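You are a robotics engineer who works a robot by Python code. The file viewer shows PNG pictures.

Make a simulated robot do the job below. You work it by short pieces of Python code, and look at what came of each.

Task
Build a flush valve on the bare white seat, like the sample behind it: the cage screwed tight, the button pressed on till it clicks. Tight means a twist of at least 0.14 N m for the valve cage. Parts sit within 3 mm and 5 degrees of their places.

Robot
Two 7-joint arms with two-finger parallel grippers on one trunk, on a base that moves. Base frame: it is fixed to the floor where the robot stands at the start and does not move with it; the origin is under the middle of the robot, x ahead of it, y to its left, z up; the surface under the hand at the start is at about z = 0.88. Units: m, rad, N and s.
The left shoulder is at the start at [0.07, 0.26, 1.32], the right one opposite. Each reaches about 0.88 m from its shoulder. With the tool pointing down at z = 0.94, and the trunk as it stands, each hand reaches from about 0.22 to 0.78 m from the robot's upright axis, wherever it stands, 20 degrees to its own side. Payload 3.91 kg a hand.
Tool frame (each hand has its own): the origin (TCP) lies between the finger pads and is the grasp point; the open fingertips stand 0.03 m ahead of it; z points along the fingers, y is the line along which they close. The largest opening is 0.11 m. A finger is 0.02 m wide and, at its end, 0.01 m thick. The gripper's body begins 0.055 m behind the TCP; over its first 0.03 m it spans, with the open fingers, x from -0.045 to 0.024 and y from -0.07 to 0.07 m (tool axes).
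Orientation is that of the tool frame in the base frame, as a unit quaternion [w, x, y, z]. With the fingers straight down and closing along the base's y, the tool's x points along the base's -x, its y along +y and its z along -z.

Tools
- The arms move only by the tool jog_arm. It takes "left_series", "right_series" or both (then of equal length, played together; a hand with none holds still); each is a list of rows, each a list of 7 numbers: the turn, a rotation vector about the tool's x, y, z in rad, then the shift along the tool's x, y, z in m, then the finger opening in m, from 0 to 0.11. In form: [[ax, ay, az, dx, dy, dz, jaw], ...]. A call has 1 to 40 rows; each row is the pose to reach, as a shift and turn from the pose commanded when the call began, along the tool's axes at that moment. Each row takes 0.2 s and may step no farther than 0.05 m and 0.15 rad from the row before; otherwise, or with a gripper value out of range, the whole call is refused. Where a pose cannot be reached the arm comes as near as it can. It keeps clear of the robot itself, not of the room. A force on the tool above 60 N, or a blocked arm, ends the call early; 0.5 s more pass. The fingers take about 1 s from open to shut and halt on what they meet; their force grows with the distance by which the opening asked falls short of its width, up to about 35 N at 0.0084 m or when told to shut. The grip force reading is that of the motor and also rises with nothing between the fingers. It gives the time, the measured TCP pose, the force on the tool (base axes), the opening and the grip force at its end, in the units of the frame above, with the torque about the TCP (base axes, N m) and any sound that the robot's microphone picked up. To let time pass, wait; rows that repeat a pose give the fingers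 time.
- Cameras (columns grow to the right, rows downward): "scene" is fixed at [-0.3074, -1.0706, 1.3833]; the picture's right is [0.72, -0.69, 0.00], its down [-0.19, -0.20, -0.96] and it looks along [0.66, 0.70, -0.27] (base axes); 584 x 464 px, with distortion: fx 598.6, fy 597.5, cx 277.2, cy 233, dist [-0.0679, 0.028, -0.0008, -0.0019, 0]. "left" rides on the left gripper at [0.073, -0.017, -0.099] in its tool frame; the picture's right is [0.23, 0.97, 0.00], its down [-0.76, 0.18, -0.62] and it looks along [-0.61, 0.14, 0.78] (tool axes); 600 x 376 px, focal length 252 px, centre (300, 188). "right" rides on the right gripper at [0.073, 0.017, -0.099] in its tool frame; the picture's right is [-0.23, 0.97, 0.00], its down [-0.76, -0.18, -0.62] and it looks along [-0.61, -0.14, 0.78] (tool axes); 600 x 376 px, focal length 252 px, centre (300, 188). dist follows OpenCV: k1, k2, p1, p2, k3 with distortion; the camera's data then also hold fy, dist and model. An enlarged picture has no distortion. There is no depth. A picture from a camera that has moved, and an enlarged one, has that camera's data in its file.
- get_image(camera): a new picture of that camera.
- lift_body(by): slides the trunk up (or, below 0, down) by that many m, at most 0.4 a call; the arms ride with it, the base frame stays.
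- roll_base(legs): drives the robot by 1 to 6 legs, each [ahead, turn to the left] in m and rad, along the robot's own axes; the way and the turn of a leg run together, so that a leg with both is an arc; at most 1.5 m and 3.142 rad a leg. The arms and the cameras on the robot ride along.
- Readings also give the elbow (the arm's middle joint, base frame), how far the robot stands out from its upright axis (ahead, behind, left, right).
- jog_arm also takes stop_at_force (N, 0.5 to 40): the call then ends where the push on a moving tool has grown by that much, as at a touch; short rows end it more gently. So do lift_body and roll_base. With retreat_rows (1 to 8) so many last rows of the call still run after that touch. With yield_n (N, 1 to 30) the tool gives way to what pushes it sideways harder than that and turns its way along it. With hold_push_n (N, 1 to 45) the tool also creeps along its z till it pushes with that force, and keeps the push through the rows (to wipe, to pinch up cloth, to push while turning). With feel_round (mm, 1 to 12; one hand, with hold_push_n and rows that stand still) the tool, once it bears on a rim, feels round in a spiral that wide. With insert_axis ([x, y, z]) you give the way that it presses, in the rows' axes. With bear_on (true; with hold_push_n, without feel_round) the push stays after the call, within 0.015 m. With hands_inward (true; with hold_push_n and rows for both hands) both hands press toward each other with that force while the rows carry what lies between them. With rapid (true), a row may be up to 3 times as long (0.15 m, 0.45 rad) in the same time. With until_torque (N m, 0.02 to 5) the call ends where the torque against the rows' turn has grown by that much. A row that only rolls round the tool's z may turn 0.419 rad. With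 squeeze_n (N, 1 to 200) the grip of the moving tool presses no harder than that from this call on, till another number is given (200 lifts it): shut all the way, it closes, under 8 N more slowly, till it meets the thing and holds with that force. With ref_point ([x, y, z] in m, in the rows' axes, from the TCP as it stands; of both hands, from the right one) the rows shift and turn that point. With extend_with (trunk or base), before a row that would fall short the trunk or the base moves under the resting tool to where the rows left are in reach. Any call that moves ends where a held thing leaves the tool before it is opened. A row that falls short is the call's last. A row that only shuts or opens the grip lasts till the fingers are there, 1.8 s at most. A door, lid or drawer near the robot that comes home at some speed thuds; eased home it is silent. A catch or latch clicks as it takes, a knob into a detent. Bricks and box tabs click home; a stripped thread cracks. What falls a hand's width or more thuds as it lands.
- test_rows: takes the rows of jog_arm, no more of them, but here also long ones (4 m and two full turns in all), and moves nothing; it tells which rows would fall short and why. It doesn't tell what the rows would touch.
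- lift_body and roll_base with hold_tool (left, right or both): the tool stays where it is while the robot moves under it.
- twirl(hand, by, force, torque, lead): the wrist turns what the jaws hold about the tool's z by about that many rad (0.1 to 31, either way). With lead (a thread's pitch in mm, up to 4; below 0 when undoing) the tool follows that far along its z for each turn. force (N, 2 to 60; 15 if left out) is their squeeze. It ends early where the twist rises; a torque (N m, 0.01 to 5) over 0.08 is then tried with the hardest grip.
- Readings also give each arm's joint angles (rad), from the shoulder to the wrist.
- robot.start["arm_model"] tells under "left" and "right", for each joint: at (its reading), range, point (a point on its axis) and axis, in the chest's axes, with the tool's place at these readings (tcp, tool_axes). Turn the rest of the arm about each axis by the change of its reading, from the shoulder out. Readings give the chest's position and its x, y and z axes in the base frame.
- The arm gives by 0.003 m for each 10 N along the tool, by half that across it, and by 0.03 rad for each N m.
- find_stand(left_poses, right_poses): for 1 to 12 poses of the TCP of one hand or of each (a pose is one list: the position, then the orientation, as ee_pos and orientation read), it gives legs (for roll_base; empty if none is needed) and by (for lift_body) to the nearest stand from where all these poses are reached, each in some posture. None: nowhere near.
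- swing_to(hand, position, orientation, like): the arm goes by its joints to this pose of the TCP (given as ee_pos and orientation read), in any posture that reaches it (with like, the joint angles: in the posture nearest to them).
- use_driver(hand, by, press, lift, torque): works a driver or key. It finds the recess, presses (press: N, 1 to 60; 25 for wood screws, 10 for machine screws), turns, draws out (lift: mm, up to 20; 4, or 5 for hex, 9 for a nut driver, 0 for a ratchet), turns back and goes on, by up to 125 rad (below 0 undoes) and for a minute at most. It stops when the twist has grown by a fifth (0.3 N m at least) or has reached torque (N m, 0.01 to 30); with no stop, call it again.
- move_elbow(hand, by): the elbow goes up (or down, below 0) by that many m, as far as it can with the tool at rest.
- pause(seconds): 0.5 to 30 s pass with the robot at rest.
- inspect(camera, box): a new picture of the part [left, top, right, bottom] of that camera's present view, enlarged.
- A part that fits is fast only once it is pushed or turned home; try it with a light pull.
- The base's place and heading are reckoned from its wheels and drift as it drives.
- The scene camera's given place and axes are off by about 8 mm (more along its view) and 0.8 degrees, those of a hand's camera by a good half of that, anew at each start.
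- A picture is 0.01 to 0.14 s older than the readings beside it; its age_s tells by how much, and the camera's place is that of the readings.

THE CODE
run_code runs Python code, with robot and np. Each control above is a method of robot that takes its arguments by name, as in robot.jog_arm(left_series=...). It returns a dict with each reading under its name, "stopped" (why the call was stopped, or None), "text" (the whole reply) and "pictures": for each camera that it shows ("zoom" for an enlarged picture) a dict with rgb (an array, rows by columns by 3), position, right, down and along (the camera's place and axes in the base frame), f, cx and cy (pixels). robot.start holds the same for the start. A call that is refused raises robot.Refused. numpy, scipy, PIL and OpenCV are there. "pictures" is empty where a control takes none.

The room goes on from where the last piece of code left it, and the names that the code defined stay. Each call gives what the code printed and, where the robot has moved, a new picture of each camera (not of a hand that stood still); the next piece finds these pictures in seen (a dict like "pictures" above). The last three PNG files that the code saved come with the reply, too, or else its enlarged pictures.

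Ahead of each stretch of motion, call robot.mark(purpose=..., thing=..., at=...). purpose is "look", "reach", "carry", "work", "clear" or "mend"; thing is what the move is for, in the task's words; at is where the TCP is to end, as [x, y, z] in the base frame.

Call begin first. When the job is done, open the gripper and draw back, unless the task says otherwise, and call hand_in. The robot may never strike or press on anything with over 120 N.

Request:
begin()

```text
The code runs in /workdir/runs/start0.
clock: 0.0
left_ee_pos: [0.4571, -0.0205, 1.2701]
left_orientation: [-0.001, 0.0, 1.0, 0.0]
left_ft_force: [-0.8, 0.2, -0.9]
left_torque: [0.0, 0.02, -0.01]
left_opening: 0.1102
left_finger_force: 0.0
left_joint angles: [2.48, -0.108, -2.143, 1.684, -0.764, 0.826, -2.84]
left_elbow: [0.3108, 0.1948, 1.6069]
right_ee_pos: [0.3891, -0.4423, 1.2056]
right_orientation: [0.0, -0.001, 1.0, -0.001]
right_ft_force: [0.3, -0.2, -0.3]
right_torque: [0.0, 0.0, 0.0]
right_opening: 0.11
right_finger_force: 0.0
right_joint angles: [-0.283, 2.402, 0.12, 2.183, -0.871, 0.485, 2.539]
right_elbow: [0.1802, -0.5102, 1.5797]
trunk travel left (down, up): [-0.83, 0.11]
robot x, y, heading: [0.0009, -0.0012, 0.002]
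stands out: [0.508, 0.284, 0.323, 0.595]
chest position: [-0.0002, 0.0015, 1.3194]
chest axes: [[1.0, 0.0, -0.0001], [0.0, 1.0, 0.0002], [0.0001, -0.0002, 1.0]]
at 0 s; pictures: scene, right, left
```

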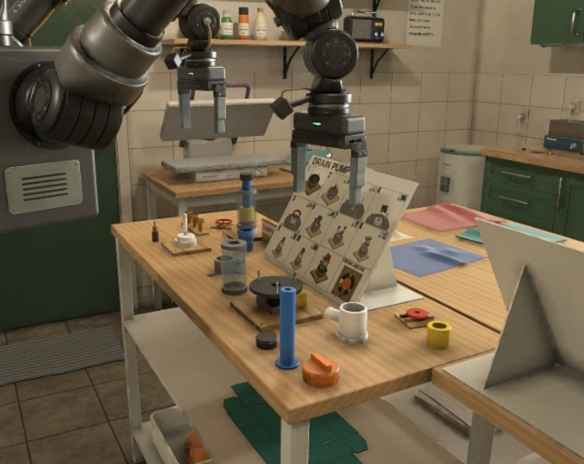

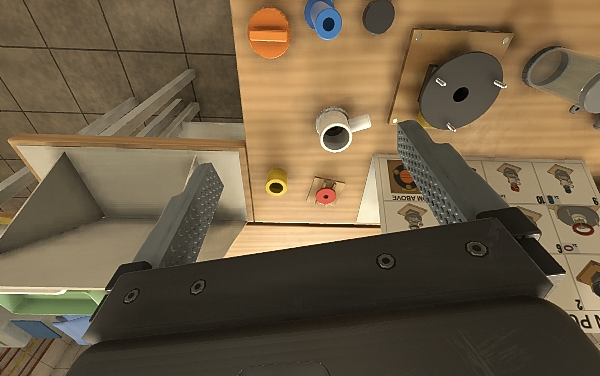

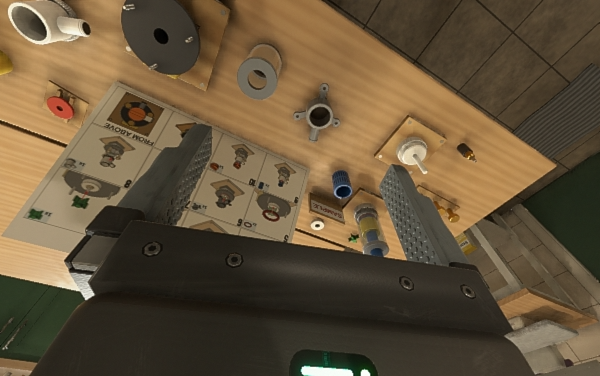

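```python
from PIL import Image
import numpy as np
def sv(p,n):
    Image.fromarray(p['rgb']).save(n)
r=robot.inspect(camera='scene',box=[130,160,300,300]); sv(r['pictures']['zoom'],'a.png'); print(r['text']); print({k:v for k,v in r['pictures']['zoom'].items() if k!='rgb'})
r=robot.inspect(camera='scene',box=[230,250,470,410]); sv(r['pictures']['zoom'],'b.png')
r=robot.inspect(camera='scene',box=[250,140,430,310]); sv(r['pictures']['zoom'],'c.png')
print(robot.start.keys())
print(robot.start['arm_model'])
```

```text
3.28 times; it has an f, cx and cy of its own
{'position': array([-0.3074, -1.0706,  1.3833]), 'right': array([ 0.7244, -0.6894,  0.    ]), 'down': array([-0.188 , -0.1976, -0.9621]), 'along': array([ 0.6633,  0.6969, -0.2727]), 'f': 1963.8, 'cx': 496.7, 'cy': 240.8, 'age_s': 0.042}
dict_keys(['stopped', 'text', 'clock', 'left_ee_pos', 'left_orientation', 'left_ft_force', 'left_torque', 'left_opening', 'left_finger_force', 'left_joint angles', 'left_elbow', 'right_ee_pos', 'right_orientation', 'right_ft_force', 'right_torque', 'right_opening', 'right_finger_force', 'right_joint angles', 'right_elbow', 'trunk travel left (down, up)', 'robot x, y, heading', 'stands out', 'chest position', 'chest axes', 'pictures', 'arm_model'])
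{'left': {'at': [2.48046, -0.10873, -2.14344, 1.68372, -0.76393, 0.82467, -2.83948], 'range': [[-1.15192, 2.96706], [-0.40143, 2.56563], [-2.56563, 2.56563], [0.03491, 2.51327], [-1.46608, 1.46608], [-2.00713, 2.00713], [-3.00197, 3.00197]], 'point': [[0.0698, 0.1881, 0.0], [0.0698, 0.2604, 0.0], [0.1391, 0.2481, 0.0891], [0.3123, 0.1935, 0.2844], [0.4021, -0.0026, 0.1934], [0.4565, -0.0195, 0.1408], [0.4565, -0.0195, 0.0858]], 'axis': [[0.0, -1.0, 0.0002], [-0.7894, 0.0001, 0.6139], [-0.6102, 0.1084, -0.7848], [0.6996, 0.5386, -0.4696], [-0.6482, 0.2018, -0.7342], [0.2972, 0.9548, 0.0], [0.0001, -0.0001, 1.0]], 'slides': [False, False, False, False, False, False, False], 'tcp': [0.4565, -0.0195, -0.0492], 'tool_axes': [[-1.0, -0.0003, 0.0001], [-0.0003, 1.0, 0.0001], [-0.0001, 0.0001, -1.0]]}, 'right': {'at': [-0.28239, 2.4007, 0.12095, 2.18288, -0.87144, 0.48485, 2.53945], 'range': [[-1.15192, 2.96706], [-0.40143, 2.56563], [-2.56563, 2.56563], [0.03491, 2.51327], [-1.46608, 1.46608], [-2.00713, 2.00713], [-3.00197, 3.00197]], 'point': [[0.0698, -0.1875, 0.0001], [0.0698, -0.2599, 0.0001], [0.0931, -0.3365, 0.0806], [0.1778, -0.5124, 0.2622], [0.3585, -0.4211, 0.1445], [0.3882, -0.4416, 0.0759], [0.3883, -0.4416, 0.0209]], 'axis': [[0.0, -1.0, 0.0002], [-0.9604, 0.0001, 0.2785], [0.2055, -0.6748, 0.7088], [0.0707, 0.7326, 0.6769], [0.729, -0.5012, 0.4663], [0.5666, 0.824, 0.0], [0.0002, -0.0001, -1.0]], 'slides': [False, False, False, False, False, False, False], 'tcp': [0.3883, -0.4416, -0.1141], 'tool_axes': [[-1.0, 0.0002, -0.0002], [0.0002, 1.0, -0.0001], [0.0002, -0.0001, -1.0]]}}
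at 0 s; pictures: a.png, b.png, c.png
```

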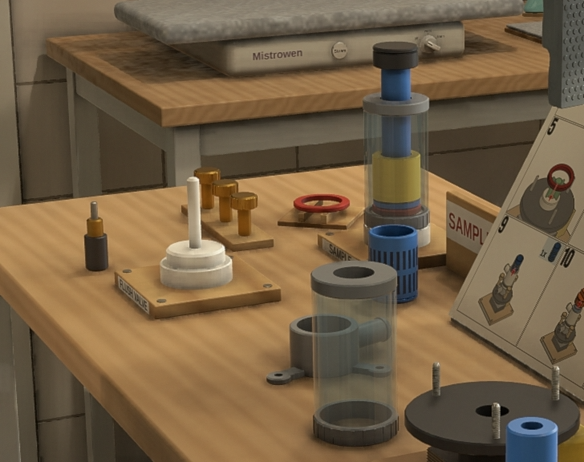

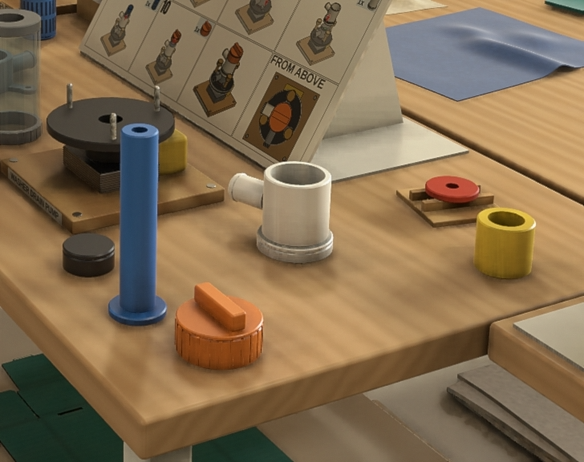

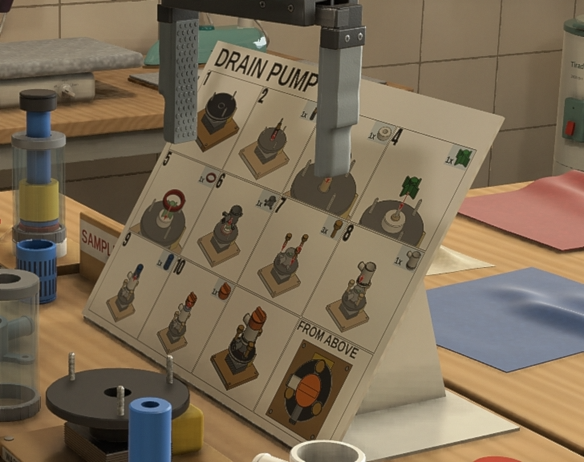

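```python
Z={}
def zoom(cam,box,n=None):
    r=robot.inspect(camera=cam,box=box); p=r['pictures']['zoom']
    if n:
        sv(p,n+'.png'); Z[n]=p
    return p
zoom('scene',[195,167,295,250],'s_sample')
zoom('scene',[220,205,275,250],'s_sample_low')
zoom('scene',[145,200,225,265],'s_seat')
```

```text
at 0 s; pictures: s_sample.png, s_sample_low.png, s_seat.png
```

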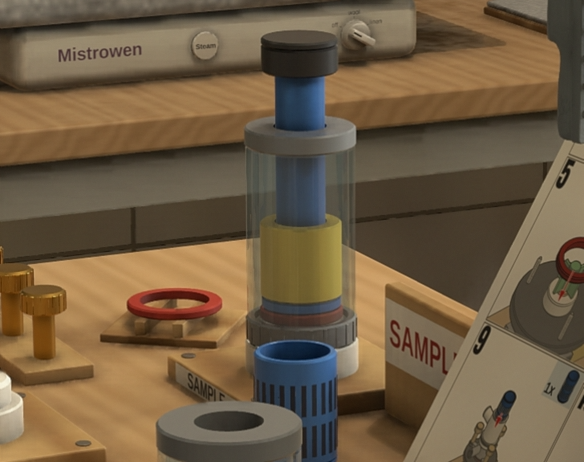

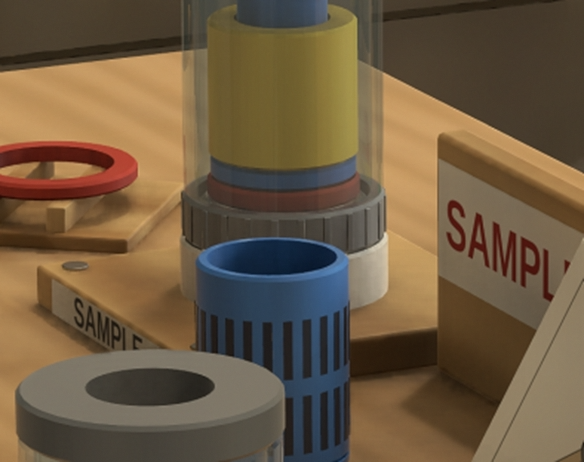

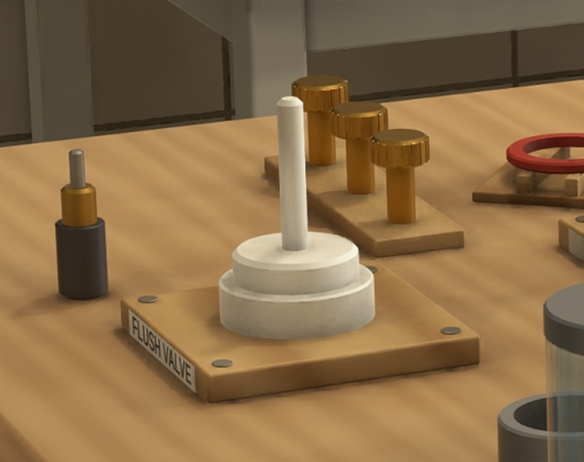

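```python
zoom('left',[290,160,450,270],'l_sample')
zoom('left',[360,105,490,195],'l_seat')
zoom('left',[215,30,350,145],'l_cage')
```

```text
at 0 s; pictures: l_sample.png, l_seat.png, l_cage.png
```

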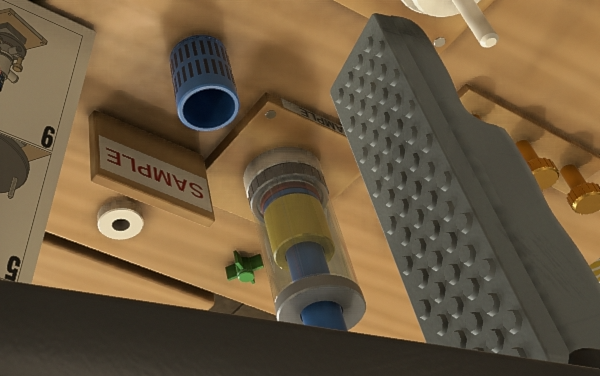

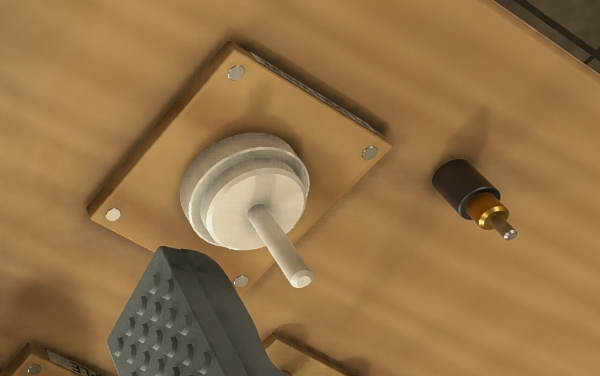

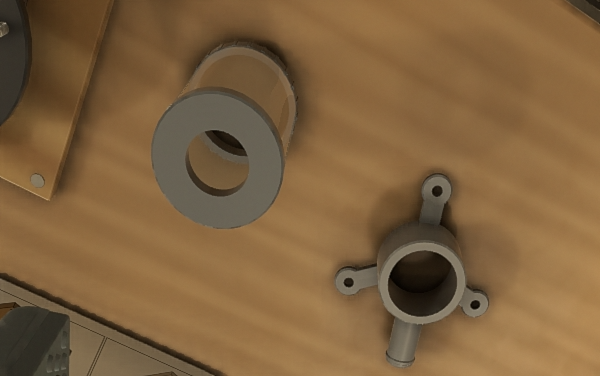

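```python
zoom('right',[250,150,360,220],'r_seal')
zoom('right',[290,0,410,70],'r_tube')
zoom('right',[480,30,600,130],'r_cage')
```

```text
at 0 s; pictures: r_seal.png, r_tube.png, r_cage.png
```

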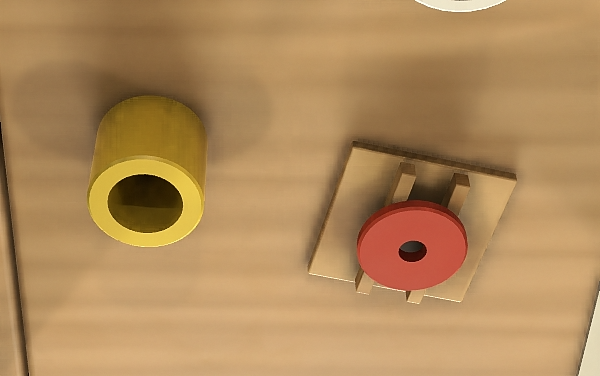

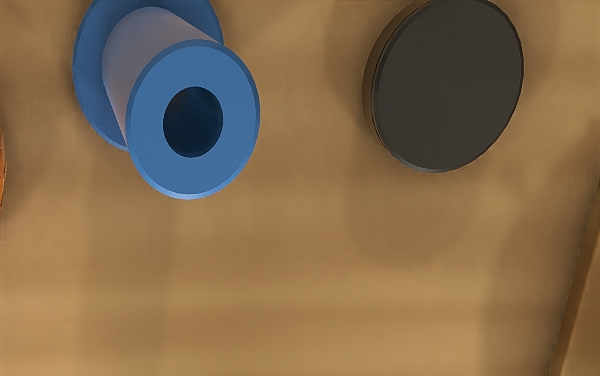

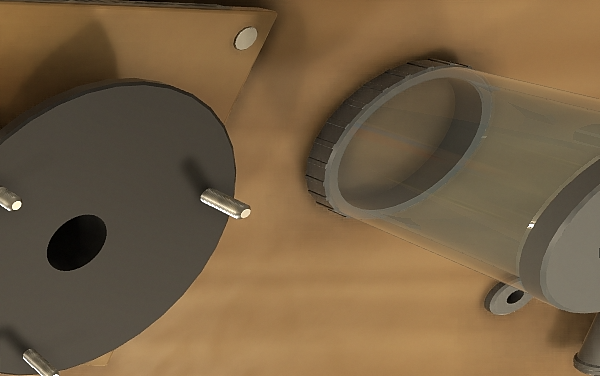

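```python
import cv2, pickle
from scipy.spatial.transform import Rotation as Rot
np.set_printoptions(precision=4,suppress=True,linewidth=160)
def ray(p,u,v):
    if 'dist' in p and p.get('dist') is not None:
        K=np.array([[p['f'],0,p['cx']],[0,p.get('fy',p['f']),p['cy']],[0,0,1]])
        x,y=cv2.undistortPoints(np.array([[[u,v]]],float),K,np.array(p['dist'],float))[0,0]
    else:
        x=(u-p['cx'])/p['f']; y=(v-p['cy'])/p['f']
    d=np.array(p['right'])*x+np.array(p['down'])*y+np.array(p['along'])
    return np.array(p['position']),d/np.linalg.norm(d)
def atz(p,u,v,z):
    o,d=ray(p,u,v); return o+d*(z-o[2])/d[2]
def tri(*obs):
    A=np.zeros((3,3));b=np.zeros(3);R=[]
    for p,u,v in obs:
        o,d=ray(p,u,v);M=np.eye(3)-np.outer(d,d);A+=M;b+=M@o;R.append((o,M))
    X=np.linalg.solve(A,b)
    return X,[round(float(np.linalg.norm(M@(X-o))),4) for o,M in R]
def proj(p,X):
    d=np.array(X)-np.array(p['position']); z=d@np.array(p['along'])
    return np.stack([p['cx']+p['f']*(d@np.array(p['right']))/z,p['cy']+p['f']*(d@np.array(p['down']))/z],-1)
S0=robot.start['pictures']
for k in S0: print(k,{a:b for a,b in S0[k].items() if a!='rgb'})
zoom('scene',[130,160,300,300],'sa');zoom('scene',[230,250,470,410],'sb')
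print('pin top',tri((Z['s_seat'],289,100),(Z['l_seat'],302,280)))
print('pin foot',tri((Z['s_seat'],295,247),(Z['l_seat'],258,213)))
print('screw1',tri((Z['s_seat'],222,363),(Z['l_seat'],236,72)))
print('screw2',tri((Z['s_seat'],148,299),(Z['l_seat'],370,152)))
print('screw3',tri((Z['s_seat'],450,330),(Z['l_seat'],113,214)))
print('cage top',tri((Z['sa'],354,273),(Z['l_cage'],217,163)))
print('tube top',tri((Z['sb'],139,129),(Z['r_tube'],193,122)))
print('button top',tri((Z['sb'],88,246),(Z['r_tube'],450,82)))
print('float top',tri((Z['sb'],506,219),(Z['r_seal'],145,202)))
print('seal top',tri((Z['sb'],452,186),(Z['r_seal'],413,250)))
```

```text
scene {'position': array([-0.3074, -1.0706,  1.3833]), 'right': array([ 0.7244, -0.6894,  0.    ]), 'down': array([-0.188 , -0.1976, -0.9621]), 'along': array([ 0.6633,  0.6969, -0.2727]), 'f': 598.6, 'cx': 277.2, 'cy': 233.0, 'fy': 597.5, 'dist': array([-0.0679,  0.028 , -0.0008, -0.0019,  0.    ]), 'model': 'radial', 'age_s': 0.042}
right {'position': array([ 0.3144, -0.4258,  1.304 ]), 'right': array([ 0.2281,  0.9736, -0.0008]), 'down': array([ 0.7617, -0.178 ,  0.623 ]), 'along': array([ 0.6064, -0.1427, -0.7823]), 'f': 251.5, 'cx': 300.0, 'cy': 188.0, 'age_s': 0.032}
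left {'position': array([ 0.3835, -0.0381,  1.3688]), 'right': array([-0.2281,  0.9737,  0.0005]), 'down': array([0.7617, 0.1781, 0.623 ]), 'along': array([ 0.6064,  0.1425, -0.7822]), 'f': 251.5, 'cx': 300.0, 'cy': 188.0, 'age_s': 0.035}
pin top (array([0.5912, 0.2434, 0.991 ]), [0.0041, 0.0041])
pin foot (array([0.5927, 0.2462, 0.9316]), [0.0043, 0.0043])
screw1 (array([0.5378, 0.216 , 0.9037]), [0.0035, 0.0035])
screw2 (array([0.5597, 0.2987, 0.9065]), [0.0035, 0.0035])
screw3 (array([0.6249, 0.1927, 0.9025]), [0.0051, 0.0051])
cage top (array([ 0.4998, -0.076 ,  0.9972]), [0.0043, 0.0043])
tube top (array([ 0.3475, -0.4065,  1.0221]), [0.0009, 0.0009])
button top (array([ 0.3685, -0.3301,  0.8999]), [0.0012, 0.0012])
float top (array([ 0.6057, -0.5436,  0.9166]), [0.0025, 0.0025])
seal top (array([ 0.6695, -0.4534,  0.8961]), [0.0033, 0.0033])
at 0 s; pictures: sa.png, sb.png
```

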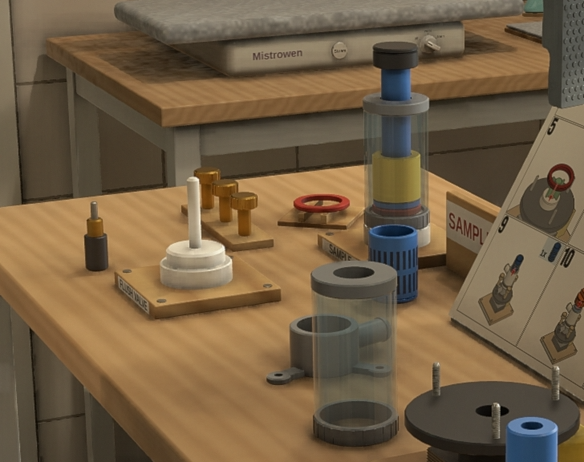

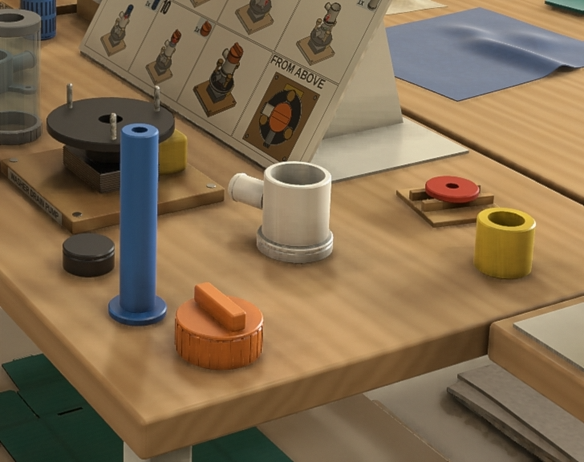

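```python
import time
def mosaic(cam,n=3,box=None):
    W,H=(584,464) if cam=='scene' else (600,376)
    f0,cx0,cy0=(598.6,277.2,233) if cam=='scene' else (251.5,300,188)
    tiles=[]
    for j in range(n):
        for i in range(n):
            b=[W*i/n,H*j/n,W*(i+1)/n,H*(j+1)/n]
            if box and (b[2]<=box[0] or b[0]>=box[2] or b[3]<=box[1] or b[1]>=box[3]): continue
            p=robot.inspect(camera=cam,box=b)['pictures']['zoom']; tiles.append(p)
    return tiles
t=time.time()
T=mosaic('right',3)
print(time.time()-t)
for p in T: print(p['f'],p['cx'],p['cy'],p['rgb'].shape,p['position'],p['along'])
for uv in [(290,412),(112,224),(432,369),(250,208)]: print('table',atz(S0['scene'],*uv,0.88))
print('sheet low',atz(S0['scene'],263,256,0.88),atz(S0['scene'],350,306,0.88))
q=[0,0,1,0]
print(robot.find_stand(right_poses=[[0.592,0.245,0.95]+q,[0.592,0.245,1.13]+q,[0.348,-0.406,1.0]+q,[0.368,-0.33,0.915]+q,[0.606,-0.544,0.935]+q])['text'])
```

```text
5.091212749481201
754.5 900.0 564.0 (376, 600, 3) [ 0.3144 -0.4258  1.304 ] [ 0.6064 -0.1427 -0.7823]
754.5 300.0 564.0 (376, 600, 3) [ 0.3144 -0.4258  1.304 ] [ 0.6064 -0.1427 -0.7823]
754.5 -300.0 564.0 (376, 600, 3) [ 0.3144 -0.4258  1.304 ] [ 0.6064 -0.1427 -0.7823]
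754.1 899.5 188.0 (376, 600, 3) [ 0.3144 -0.4258  1.304 ] [ 0.6064 -0.1427 -0.7823]
754.1 300.0 188.0 (376, 600, 3) [ 0.3144 -0.4258  1.304 ] [ 0.6064 -0.1427 -0.7823]
754.1 -299.5 188.0 (376, 600, 3) [ 0.3144 -0.4258  1.304 ] [ 0.6064 -0.1427 -0.7823]
754.5 900.0 -188.0 (376, 600, 3) [ 0.3144 -0.4258  1.304 ] [ 0.6064 -0.1427 -0.7823]
754.5 300.0 -188.0 (376, 600, 3) [ 0.3144 -0.4258  1.304 ] [ 0.6064 -0.1427 -0.7823]
754.5 -300.0 -188.0 (376, 600, 3) [ 0.3144 -0.4258  1.304 ] [ 0.6064 -0.1427 -0.7823]
table [ 0.249  -0.5142  0.88  ]
table [0.6    0.6657 0.88  ]
table [ 0.5175 -0.5901  0.88  ]
table [1.0746 0.5241 0.88  ]
sheet low [0.7307 0.076  0.88  ] [ 0.6315 -0.3122  0.88  ]
legs: [[0.0, -1.571], [0.075, 0.0], [0.0, 2.618]]
by: 0.0
at 0 s; pictures: scene, 022_zoom.png, 023_zoom.png, 024_zoom.png
```

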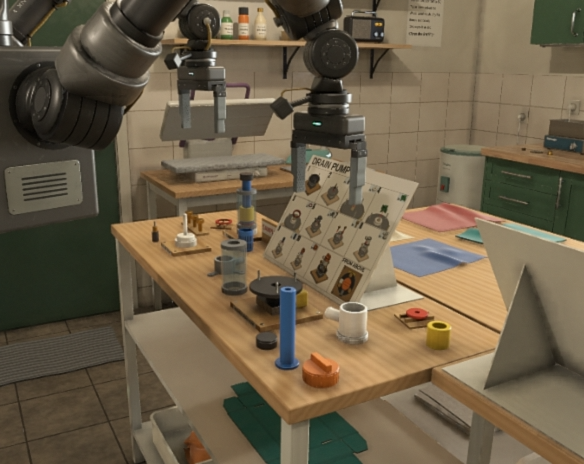

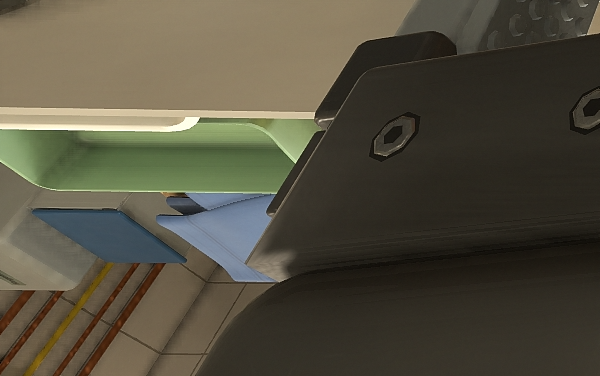

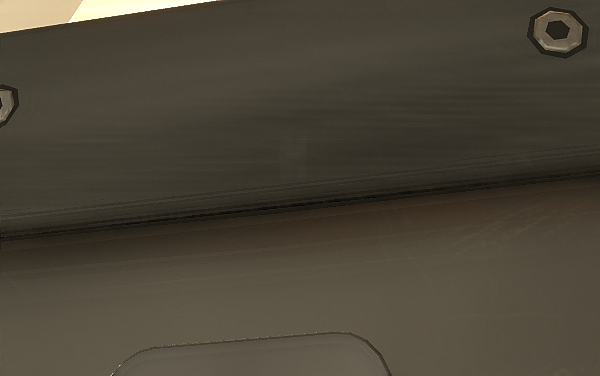

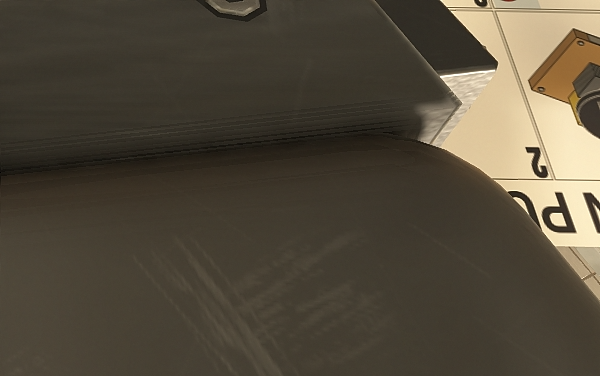

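```python
from scipy.optimize import least_squares
AM=robot.start['arm_model']
def fk(h,q,pts=False):
    m=AM[h]; R=np.eye(3); t=np.zeros(3); P=[]
    for i in range(7):
        a=np.array(m['axis'][i]);a/=np.linalg.norm(a);p=np.array(m['point'][i])
        P.append(R@p+t)
        Ri=Rot.from_rotvec(a*(q[i]-m['at'][i])).as_matrix(); ti=p-Ri@p
        t=R@ti+t; R=R@Ri
    out=(R@np.array(m['tcp'])+t, R@np.array(m['tool_axes']).T)
    return out+(np.array(P),) if pts else out
def Rz(a): return Rot.from_rotvec([0,0,a]).as_matrix()
DOWN=np.diag([-1.,1,-1])
def ik(h,p,R,q0,th=0,cz=1.3194,base=(0,0),w=0.003):
    pc=Rz(-th)@(np.array(p)-[base[0],base[1],cz]); Rc=Rz(-th)@R
    rg=np.array(AM[h]['range'])
    def f(q):
        a,b=fk(h,q); return np.r_[a-pc,0.3*Rot.from_matrix(b@Rc.T).as_rotvec(),w*(q-q0)]
    s=least_squares(f,np.clip(q0,rg[:,0]+0.031,rg[:,1]-0.031),bounds=(rg[:,0]+0.03,rg[:,1]-0.03))
    return s.x,np.linalg.norm(s.fun[:6])
q0=np.array(AM['right']['at'])
for th in [0,0.4,0.5,0.6,0.7]:
    print('th',th)
    for n,p in [('seal',[0.67,-0.453,0.92]),('seat',[0.592,0.245,0.95]),('seathi',[0.592,0.245,1.2]),('tube',[0.348,-0.406,1.01]),('tubehi',[0.348,-0.406,1.18]),('button',[0.368,-0.33,0.915]),('float',[0.606,-0.544,0.935]),('cage',[0.5,-0.076,0.99])]:
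        out=[]
        for yaw in [0,0.6]:
            q,e=ik('right',p,Rz(yaw)@DOWN,q0,th); out.append((round(e,4),q.round(2)))
        print(' ',n,*out)
```

```text
th 0
  seal (np.float64(0.1255), array([-1.12,  2.54,  0.23,  1.48, -0.38,  0.35,  2.49])) (np.float64(0.1255), array([-1.12,  2.54,  0.23,  1.48, -0.38,  0.35,  1.89]))
  seat (np.float64(0.4483), array([-1.12,  2.54,  0.96,  2.12, -0.49,  0.03,  2.97])) (np.float64(0.4473), array([-1.12,  2.54,  0.98,  2.14, -0.52,  0.04,  2.48]))
  seathi (np.float64(0.3903), array([-1.12,  2.54,  1.32,  2.01, -0.74,  0.22,  2.97])) (np.float64(0.3857), array([-1.12,  2.54,  1.36,  2.06, -0.75,  0.21,  2.6 ]))
  tube (np.float64(0.0001), array([-0.87,  2.31,  0.18,  2.33, -0.66, -0.14,  2.67])) (np.float64(0.0), array([-0.87,  2.31,  0.18,  2.33, -0.66, -0.14,  2.07]))
  tubehi (np.float64(0.0), array([-0.28,  2.39,  0.15,  2.39, -0.83,  0.35,  2.71])) (np.float64(0.0), array([-0.28,  2.37,  0.16,  2.39, -0.85,  0.36,  2.11]))
  button (np.float64(0.0455), array([-1.12,  2.54,  0.19,  2.25, -0.39, -0.24,  2.77])) (np.float64(0.0455), array([-1.12,  2.54,  0.19,  2.25, -0.39, -0.24,  2.17]))
  float (np.float64(0.0786), array([-1.12,  2.54,  0.01,  1.42, -0.23,  0.44,  2.47])) (np.float64(0.0786), array([-1.12,  2.54,  0.01,  1.42, -0.23,  0.44,  1.87]))
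  cage (np.float64(0.1695), array([-1.12,  2.54,  0.85,  2.13, -0.71,  0.05,  2.97])) (np.float64(0.169), array([-1.12,  2.54,  0.87,  2.15, -0.73,  0.04,  2.43]))
th 0.4
  seal (np.float64(0.0278), array([-1.12,  2.18, -0.05,  1.37, -0.32,  0.41,  2.47])) (np.float64(0.0278), array([-1.12,  2.18, -0.05,  1.37, -0.32,  0.41,  1.87]))
  seat (np.float64(0.2931), array([-1.12,  2.54,  0.78,  1.9 , -0.55,  0.12,  2.97])) (np.float64(0.2799), array([-1.12,  2.54,  0.83,  1.97, -0.59,  0.08,  2.7 ]))
  seathi (np.float64(0.2314), array([-1.12,  2.54,  1.31,  1.71, -1.08,  0.35,  2.97])) (np.float64(0.2151), array([-1.12,  2.54,  1.32,  1.86, -1.02,  0.27,  2.74]))
  tube (np.float64(0.0001), array([-0.1 ,  2.11, -1.01,  2.48, -0.4 , -0.3 ,  2.39])) (np.float64(0.0002), array([-0.07,  2.09, -1.01,  2.48, -0.43, -0.3 ,  1.8 ]))
  tubehi (np.float64(0.0174), array([ 0.34,  2.54, -0.88,  2.48, -0.68,  0.35,  2.43])) (np.float64(0.0174), array([ 0.34,  2.54, -0.88,  2.48, -0.68,  0.35,  1.83]))
  button (np.float64(0.0002), array([-0.27,  1.42, -0.32,  2.4 , -1.26, -0.52,  2.72])) (np.float64(0.0002), array([-0.27,  1.42, -0.31,  2.4 , -1.26, -0.52,  2.12]))
  float (np.float64(0.0001), array([-1.04,  1.97, -0.06,  1.28, -0.48,  0.46,  2.18])) (np.float64(0.0001), array([-1.04,  2.02, -0.17,  1.3 , -0.35,  0.48,  1.67]))
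  cage (np.float64(0.087), array([-1.12,  2.44,  0.54,  2.07, -0.65,  0.04,  2.97])) (np.float64(0.0322), array([-1.12,  2.54,  0.62,  2.19, -0.76, -0.05,  2.75]))
th 0.5
  seal (np.float64(0.0054), array([-1.12,  2.04, -0.06,  1.31, -0.37,  0.44,  2.41])) (np.float64(0.0054), array([-1.12,  2.04, -0.07,  1.31, -0.36,  0.44,  1.81]))
  seat (np.float64(0.2583), array([-1.12,  2.54,  0.73,  1.83, -0.58,  0.17,  2.97])) (np.float64(0.2375), array([-1.12,  2.54,  0.78,  1.93, -0.61,  0.09,  2.75]))
  seathi (np.float64(0.1921), array([-1.12,  2.54,  1.31,  1.63, -1.2 ,  0.39,  2.97])) (np.float64(0.1716), array([-1.12,  2.54,  1.31,  1.81, -1.12,  0.29,  2.76]))
  tube (np.float64(0.0002), array([-0.  ,  2.15, -1.34,  2.47, -0.2 , -0.31,  2.26])) (np.float64(0.0002), array([ 0.04,  2.14, -1.35,  2.47, -0.24, -0.31,  1.67]))
  tubehi (np.float64(0.019), array([ 0.62,  2.54, -1.02,  2.48, -0.9 ,  0.38,  2.36])) (np.float64(0.019), array([ 0.62,  2.54, -1.02,  2.48, -0.9 ,  0.38,  1.76]))
  button (np.float64(0.0001), array([-0.6 ,  1.78, -0.54,  2.41, -0.51, -0.59,  2.56])) (np.float64(0.0002), array([-0.58,  1.77, -0.55,  2.41, -0.52, -0.59,  1.97]))
  float (np.float64(0.0001), array([-0.71,  1.81, -0.32,  1.3 , -0.57,  0.42,  2.08])) (np.float64(0.0001), array([-0.78,  1.88, -0.4 ,  1.32, -0.4 ,  0.45,  1.59]))
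  cage (np.float64(0.083), array([-1.12,  2.26,  0.54,  2.14, -0.72, -0.04,  2.97])) (np.float64(0.0039), array([-1.12,  2.54,  0.52,  2.23, -0.73, -0.12,  2.84]))
th 0.6
  seal (np.float64(0.0001), array([-0.94,  1.85, -0.12,  1.29, -0.53,  0.4 ,  2.25])) (np.float64(0.0001), array([-0.96,  1.9 , -0.22,  1.31, -0.4 ,  0.43,  1.74]))
  seat (np.float64(0.2271), array([-1.12,  2.54,  0.69,  1.76, -0.62,  0.23,  2.97])) (np.float64(0.1955), array([-1.12,  2.54,  0.72,  1.9 , -0.62,  0.11,  2.8 ]))
  seathi (np.float64(0.1533), array([-1.12,  2.54,  1.31,  1.55, -1.32,  0.42,  2.97])) (np.float64(0.1282), array([-1.12,  2.54,  1.31,  1.75, -1.22,  0.31,  2.77]))
  tube (np.float64(0.0002), array([ 0.13,  2.17, -1.66,  2.46, -0.06, -0.29,  2.14])) (np.float64(0.0002), array([ 0.19,  2.17, -1.67,  2.46, -0.11, -0.29,  1.54]))
  tubehi (np.float64(0.0181), array([ 1.01,  2.54, -1.06,  2.48, -1.29,  0.43,  2.29])) (np.float64(0.0182), array([ 1.01,  2.54, -1.06,  2.48, -1.29,  0.43,  1.69]))
  button (np.float64(0.0002), array([-0.56,  1.85, -0.91,  2.41, -0.1 , -0.6 ,  2.4 ])) (np.float64(0.0002), array([-0.54,  1.84, -0.92,  2.41, -0.11, -0.6 ,  1.8 ]))
  float (np.float64(0.0001), array([-0.42,  1.83, -0.86,  1.33, -0.31,  0.46,  2.2 ])) (np.float64(0.0001), array([-0.52,  1.85, -0.84,  1.34, -0.21,  0.47,  1.66]))
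  cage (np.float64(0.0784), array([-1.12,  2.06,  0.56,  2.2 , -0.82, -0.11,  2.97])) (np.float64(0.0001), array([-1.04,  2.51,  0.31,  2.31, -0.59, -0.19,  2.86]))
th 0.7
  seal (np.float64(0.0001), array([-0.51,  1.78, -0.63,  1.32, -0.45,  0.41,  2.26])) (np.float64(0.0001), array([-0.62,  1.82, -0.62,  1.33, -0.34,  0.43,  1.73]))
  seat (np.float64(0.201), array([-1.12,  2.54,  0.65,  1.69, -0.68,  0.3 ,  2.97])) (np.float64(0.1544), array([-1.12,  2.54,  0.66,  1.87, -0.62,  0.12,  2.86]))
  seathi (np.float64(0.1159), array([-1.12,  2.54,  1.3 ,  1.46, -1.44,  0.43,  2.97])) (np.float64(0.0847), array([-1.12,  2.54,  1.3 ,  1.69, -1.33,  0.33,  2.78]))
  tube (np.float64(0.0002), array([ 0.5 ,  2.26, -1.98,  2.42, -0.18, -0.25,  2.06])) (np.float64(0.0002), array([ 0.57,  2.28, -1.98,  2.42, -0.26, -0.25,  1.47]))
  tubehi (np.float64(0.035), array([ 1.12,  2.54, -1.11,  2.48, -1.44,  0.4 ,  2.32])) (np.float64(0.035), array([ 1.12,  2.54, -1.11,  2.48, -1.44,  0.4 ,  1.72]))
  button (np.float64(0.0002), array([-0.61,  1.85, -1.16,  2.4 ,  0.26, -0.58,  2.24])) (np.float64(0.0003), array([-0.6 ,  1.84, -1.17,  2.4 ,  0.25, -0.58,  1.64]))
  float (np.float64(0.0001), array([-0.32,  1.83, -1.25,  1.33,  0.01,  0.49,  2.36])) (np.float64(0.0001), array([-0.43,  1.84, -1.21,  1.33,  0.09,  0.49,  1.81]))
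  cage (np.float64(0.0736), array([-1.12,  1.85,  0.62,  2.26, -0.95, -0.17,  2.97])) (np.float64(0.0001), array([-0.99,  2.37,  0.22,  2.38, -0.62, -0.26,  2.85]))
at 0 s; pictures: none, as the robot has not moved
```

```python
def rodr(a,t):
    K=np.array([[0,-a[2],a[1]],[a[2],0,-a[0]],[-a[1],a[0],0]]); return np.eye(3)+np.sin(t)*K+(1-np.cos(t))*K@K
AX={h:np.array(AM[h]['axis'])/np.linalg.norm(AM[h]['axis'],axis=1)[:,None] for h in AM}
PT={h:np.array(AM[h]['point']) for h in AM}
def fkJ(h,q):
    m=AM[h]; R=np.eye(3); t=np.zeros(3); P=[];A=[]
    for i in range(7):
        a=AX[h][i];p=PT[h][i]; P.append(R@p+t);A.append(R@a)
        Ri=rodr(a,q[i]-m['at'][i]); t=R@(p-Ri@p)+t; R=R@Ri
    x=R@np.array(m['tcp'])+t; P=np.array(P);A=np.array(A)
    return x,R@np.array(m['tool_axes']).T,np.vstack([np.cross(A,x-P).T,A.T]),P
def ik(h,p,R,q0,th=0,cz=1.3194,base=(0,0),w=0.002,mg=0.05):
    pc=Rz(-th)@(np.array(p)-[base[0],base[1],cz]); Rc=Rz(-th)@R
    rg=np.array(AM[h]['range']); c={}
    def f(q):
        a,b,J,P=fkJ(h,q); c['J']=J; return np.r_[a-pc,0.3*cv2.Rodrigues(b@Rc.T)[0].ravel(),w*(q-q0)]
    def jac(q):
        J=fkJ(h,q)[2].copy();J[3:]*=0.3; return np.vstack([J,w*np.eye(7)])
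    s=least_squares(f,np.clip(q0,rg[:,0]+mg+1e-3,rg[:,1]-mg-1e-3),jac,bounds=(rg[:,0]+mg,rg[:,1]-mg),max_nfev=60)
    return s.x,float(np.linalg.norm(s.fun[:6]))
rng=np.random.default_rng(0); rg=np.array(AM['right']['range'])
for th in [0.5,0.7,0.9,1.1]:
    print('th',th)
    for n,p in [('seat',[0.592,0.245,0.95]),('seathi',[0.592,0.245,1.2]),('tubehi',[0.348,-0.406,1.12]),('button',[0.368,-0.33,0.915])]:
        sols=[]
        for k in range(14):
            q,e=ik('right',p,Rz(0.7)@DOWN,rng.uniform(rg[:,0],rg[:,1]),th)
            if e<0.002: sols.append(q)
        sols.sort(key=lambda q:q[0])
        print(' ',n,len(sols))
        for q in sols[::max(1,len(sols)//4)]: print('     ',q.round(2),'elbow',fkJ('right',q)[3][3].round(2))
```

```text
th 0.5
  seat 3
      [ 0.91 -0.26 -0.52  0.8   1.09 -1.86 -0.75] elbow [ 0.37 -0.15 -0.2 ]
      [ 1.4  -0.13 -1.6   0.49 -1.42 -0.07  1.98] elbow [ 0.44 -0.18 -0.06]
      [ 1.64 -0.14 -2.44  0.92 -0.84  0.55  2.62] elbow [ 0.44 -0.19  0.  ]
  seathi 2
      [ 1.99 -0.13 -2.13  0.83 -1.42  0.71  2.26] elbow [ 0.42 -0.19  0.14]
      [ 2.14 -0.14 -2.49  1.09 -0.86  0.94  2.68] elbow [ 0.4  -0.19  0.18]
  tubehi 0
  button 11
      [-1.1   2.11 -0.49  2.4   0.1  -0.6   1.79] elbow [ 0.25 -0.59  0.06]
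      [ 0.72  1.65 -1.62  2.41 -0.83 -0.57  1.9 ] elbow [ 0.07 -0.64 -0.  ]
      [ 1.32  1.67 -2.16  2.41 -0.92 -0.57  1.91] elbow [ 0.05 -0.64 -0.01]
      [ 1.44  0.48  2.27  2.42  1.21 -0.55  1.67] elbow [ 0.39 -0.46 -0.06]
      [ 2.92  1.44  2.34  2.41 -0.66 -0.58  1.88] elbow [ 0.1  -0.64  0.02]
      [ 2.92  1.45  2.34  2.41 -0.66 -0.58  1.88] elbow [ 0.1  -0.64  0.02]
th 0.7
  seat 4
      [ 1.4   0.3  -1.61  1.09 -1.42 -0.1   2.36] elbow [ 0.43 -0.34 -0.06]
      [ 1.4   0.3  -1.61  1.09 -1.42 -0.1   2.36] elbow [ 0.43 -0.34 -0.06]
      [ 1.4   0.3  -1.61  1.09 -1.42 -0.1   2.36] elbow [ 0.43 -0.34 -0.06]
      [ 1.4   0.3  -1.61  1.09 -1.42 -0.1   2.36] elbow [ 0.43 -0.34 -0.06]
  seathi 1
      [ 2.12  0.23 -2.22  1.34 -1.21  0.64  2.62] elbow [ 0.4  -0.32  0.18]
  tubehi 0
  button 6
      [-0.38  1.82 -1.31  2.4   0.15 -0.58  1.55] elbow [ 0.1  -0.63  0.06]
      [ 0.76  1.87 -2.08  2.4  -0.32 -0.58  1.6 ] elbow [-0.   -0.63  0.05]
      [ 1.23  0.81  2.32  2.42  1.42 -0.52  1.43] elbow [ 0.29 -0.55 -0.1 ]
      [ 1.46  0.95  2.36  2.41  1.11 -0.55  1.45] elbow [ 0.27 -0.58 -0.04]
      [ 1.99  1.19  2.27  2.4   0.58 -0.58  1.5 ] elbow [ 0.19 -0.62  0.03]
      [ 2.51  1.29  2.    2.4   0.27 -0.58  1.54] elbow [ 0.13 -0.63  0.05]
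th 0.9
  seat 4
      [ 1.37  0.64 -1.59  1.43 -1.42 -0.14  2.55] elbow [ 0.39 -0.46 -0.06]
      [ 1.67 -0.35  2.19  1.52  0.99  0.12 -2.55] elbow [ 0.43 -0.15  0.02]
      [ 1.67 -0.35  2.19  1.52  0.99  0.12 -2.55] elbow [ 0.43 -0.15  0.02]
      [ 1.76  0.5  -2.39  1.55 -0.84  0.18  2.81] elbow [ 0.41 -0.42  0.04]
  seathi 3
      [ 2.12  0.59 -2.05  1.58 -1.42  0.45  2.69] elbow [ 0.36 -0.45  0.16]
      [ 2.12  0.59 -2.05  1.58 -1.42  0.45  2.69] elbow [ 0.36 -0.45  0.16]
      [ 2.2   0.55 -2.22  1.61 -1.27  0.52  2.73] elbow [ 0.35 -0.44  0.18]
  tubehi 1
      [2.92 0.98 0.59 2.4  0.94 0.17 1.13] elbow [ 0.09 -0.58  0.2 ]
  button 8
      [-1.1   1.72 -1.2   2.34  0.86 -0.48  1.34] elbow [ 0.1  -0.64  0.  ]
      [-0.29  1.71 -1.88  2.34  0.69 -0.49  1.35] elbow [ 0.07 -0.64  0.03]
      [ 1.19  2.25 -2.52  2.34 -0.36 -0.49  1.38] elbow [-0.15 -0.57  0.06]
      [ 1.19  1.27  2.52  2.34  1.2  -0.48  1.33] elbow [ 0.15 -0.63 -0.06]
th 1.1
  seat 4
      [ 1.3   0.96 -1.52  1.67 -1.42 -0.17  2.66] elbow [ 0.3  -0.55 -0.06]
      [ 1.3   0.96 -1.52  1.67 -1.42 -0.17  2.66] elbow [ 0.3  -0.55 -0.06]
      [ 1.65  0.92 -2.1   1.72 -1.1  -0.02  2.76] elbow [ 0.32 -0.54  0.  ]
      [ 1.81 -0.06  2.4   1.76  0.73  0.09 -2.81] elbow [ 0.44 -0.26  0.07]
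  seathi 6
      [-0.69  2.36  0.64  1.85 -1.19  0.49  2.84] elbow [ 0.27 -0.51  0.2 ]
      [ 2.07 -0.26  1.8   1.82  1.36  0.44 -2.72] elbow [ 0.4  -0.19  0.17]
      [ 2.3   0.88 -2.22  1.82 -1.42  0.42  2.8 ] elbow [ 0.28 -0.53  0.16]
      [ 2.3   0.88 -2.22  1.82 -1.42  0.42  2.8 ] elbow [ 0.28 -0.53  0.16]
      [ 2.38 -0.11  2.33  1.89  0.74  0.59 -2.88] elbow [ 0.35 -0.24  0.26]
      [ 2.46  0.78 -2.52  1.85 -1.18  0.5   2.85] elbow [ 0.27 -0.51  0.2 ]
  tubehi 0
  button 6
      [-0.58  1.47 -2.02  2.22  1.17 -0.39  1.33] elbow [ 0.02 -0.63 -0.05]
      [-0.15  1.43 -2.52  2.22  1.27 -0.39  1.33] elbow [ 0.03 -0.63 -0.07]
      [ 1.4   1.7   2.42  2.22  0.98 -0.37  1.31] elbow [-0.   -0.63 -0.01]
      [ 1.67  1.67  2.11  2.22  1.04 -0.38  1.32] elbow [ 0.01 -0.63 -0.02]
      [ 1.81  1.67  1.95  2.22  1.07 -0.38  1.32] elbow [ 0.01 -0.63 -0.03]
      [ 2.92  1.7   0.72  2.22  1.24 -0.39  1.33] elbow [ 0.03 -0.63 -0.06]
at 0 s; pictures: none, as the robot has not moved
```

```python
def q2R(q): return Rot.from_quat([q[1],q[2],q[3],q[0]]).as_matrix()
def R2q(R): x=Rot.from_matrix(R).as_quat(); return [float(x[3]),float(x[0]),float(x[1]),float(x[2])]
ST=dict(robot.start)
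def pose(h): return np.array(ST[h+'_ee_pos'],float),q2R(ST[h+'_orientation'])
def row(p0,R0,p,R,jaw): return [float(x) for x in np.r_[Rot.from_matrix(R0.T@R).as_rotvec(),R0.T@(np.array(p)-p0),jaw]]
p0,R0=pose('right')
print(robot.test_rows(right_series=[row(p0,R0,[0.64,-0.453,1.05],Rz(0)@DOWN,0.07),row(p0,R0,[0.67,-0.453,0.925],Rz(0)@DOWN,0.07)])['text'])
# sheet corners
print('sheet BR',tri((S0['scene'],350,306),(S0['left'],119,81)))
print('sheet BL',tri((S0['scene'],264,257),(S0['left'],309,167)))
print('sheet TR',tri((S0['scene'],418,182),(S0['left'],2,235)))
print('sample top',tri((Z['s_sample'],300,126),(Z['l_sample'],321,310)))
for uv in [(408,164),(362,290),(461,174),(413,301)]: print('rail',atz(Z['r_seal'],*uv,0.892))
zoom('right',[300,178,352,212],'r0_seal'); zoom('scene',[390,300,445,335],'s_seal'); zoom('right',[130,100,490,290],'r0_f')
```

```text
right hand would fall short: row 1, 2 (row 1: joint 1, 2 at its end (1 is at the shoulder); short by 0.033 m and 0.0 rad; another posture of the arm reaches the last pose; with extend_with the robot looks for a place from which the rows are in reach)
sheet BR (array([ 0.5945, -0.3335,  0.892 ]), [0.0084, 0.0084])
sheet BL (array([0.702 , 0.0522, 0.8855]), [0.0087, 0.0087])
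sheet TR (array([ 0.7459, -0.3851,  1.1404]), [0.0075, 0.0075])
sample top (array([0.789 , 0.2215, 1.0293]), [0.0091, 0.0091])
rail [ 0.6264 -0.4465  0.892 ]
rail [ 0.686  -0.4757  0.892 ]
rail [ 0.6358 -0.4275  0.892 ]
rail [ 0.6968 -0.4563  0.892 ]
at 0 s; pictures: scene, r0_seal.png, s_seal.png, r0_f.png
```

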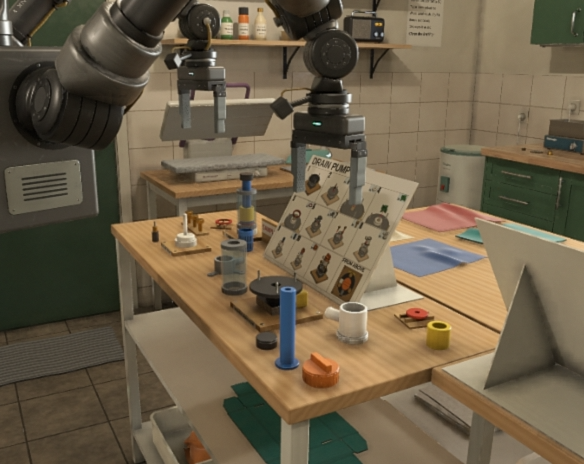

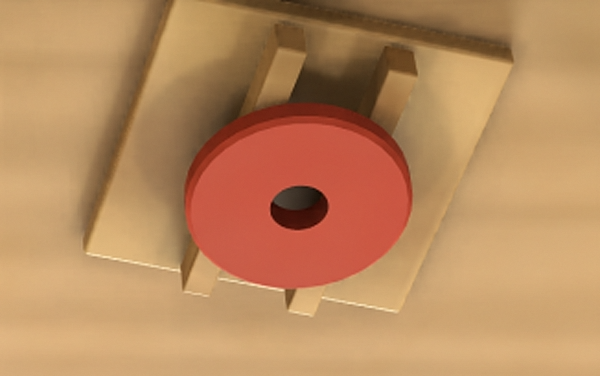

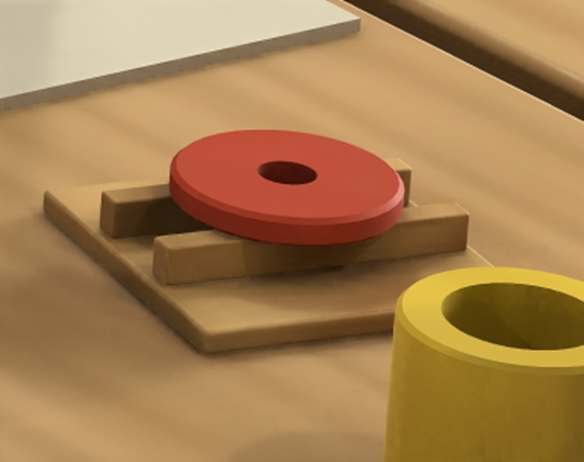

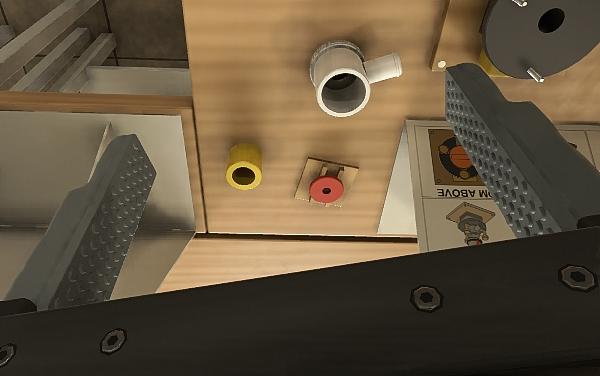

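```python
V={}
def stitch(tiles,n):
    p=dict(tiles[0]); f=251.5*n; W,H=600*n,376*n
    big=np.zeros((H,W,3),np.uint8)
    for t in tiles:
        s=f/t['f']
        M=np.array([[s,0,(300*n-0.5)-s*(t['cx']-0.5)],[0,s,(188*n-0.5)-s*(t['cy']-0.5)]])
        w=cv2.warpAffine(t['rgb'],M,(W,H),flags=cv2.INTER_LINEAR,borderMode=cv2.BORDER_REPLICATE)
        m=cv2.warpAffine(np.ones(t['rgb'].shape[:2],np.uint8),M,(W,H),flags=cv2.INTER_NEAREST)>0
        big[m]=w[m]
    p.update(rgb=big,f=f,cx=300*n,cy=188*n); return p
def snap(name,h,n=3,box=(0,0,600,250)):
    p=stitch(mosaic(h,n,box),n); p['hand']=h; p['tcp']=pose(h); V[name]=p; return p
V['r0']=stitch(T,3); V['r0'].update(hand='right',tcp=pose('right'))
snap('l0','left')
def upd(r,show=True):
    ST.update({k:v for k,v in r.items() if k!='pictures'})
    if show: print(r['text'])
    return r
robot.mark(purpose='reach',thing='red seal',at=[0.67,-0.453,0.92])
r=upd(robot.roll_base(legs=[[0,0.56]],hold_tool='right'))
```

```text
clock: 5.8
left_ee_pos: [0.397, 0.2258, 1.2695]
left_orientation: [-0.003, -0.277, 0.961, 0.0]
left_ft_force: [0.3, -0.1, 0.2]
left_torque: [0.0, -0.03, 0.01]
left_opening: 0.1102
left_finger_force: 0.2
left_joint angles: [2.478, -0.11, -2.143, 1.679, -0.766, 0.831, -2.841]
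left_elbow: [0.1622, 0.3316, 1.6015]
right_ee_pos: [0.3889, -0.4422, 1.2059]
right_orientation: [0.003, -0.002, 1.0, 0.002]
right_ft_force: [-0.3, 0.7, -1.2]
right_torque: [0.01, 0.0, 0.05]
right_opening: 0.11
right_finger_force: 0.0
right_joint angles: [0.771, 2.541, -1.011, 2.351, -1.108, 0.454, 2.234]
right_elbow: [0.156, -0.4866, 1.5429]
trunk travel left (down, up): [-0.829, 0.111]
robot x, y, heading: [0.0018, -0.0015, 0.562]
stands out: [0.509, 0.284, 0.323, 0.646]
chest position: [0.0005, -0.0006, 1.3192]
chest axes: [[0.847, 0.5317, 0.0], [-0.5317, 0.847, 0.0002], [0.0001, -0.0002, 1.0]]
at 6 s; pictures: scene, left, 035_zoom.png, 036_zoom.png, 037_zoom.png
```

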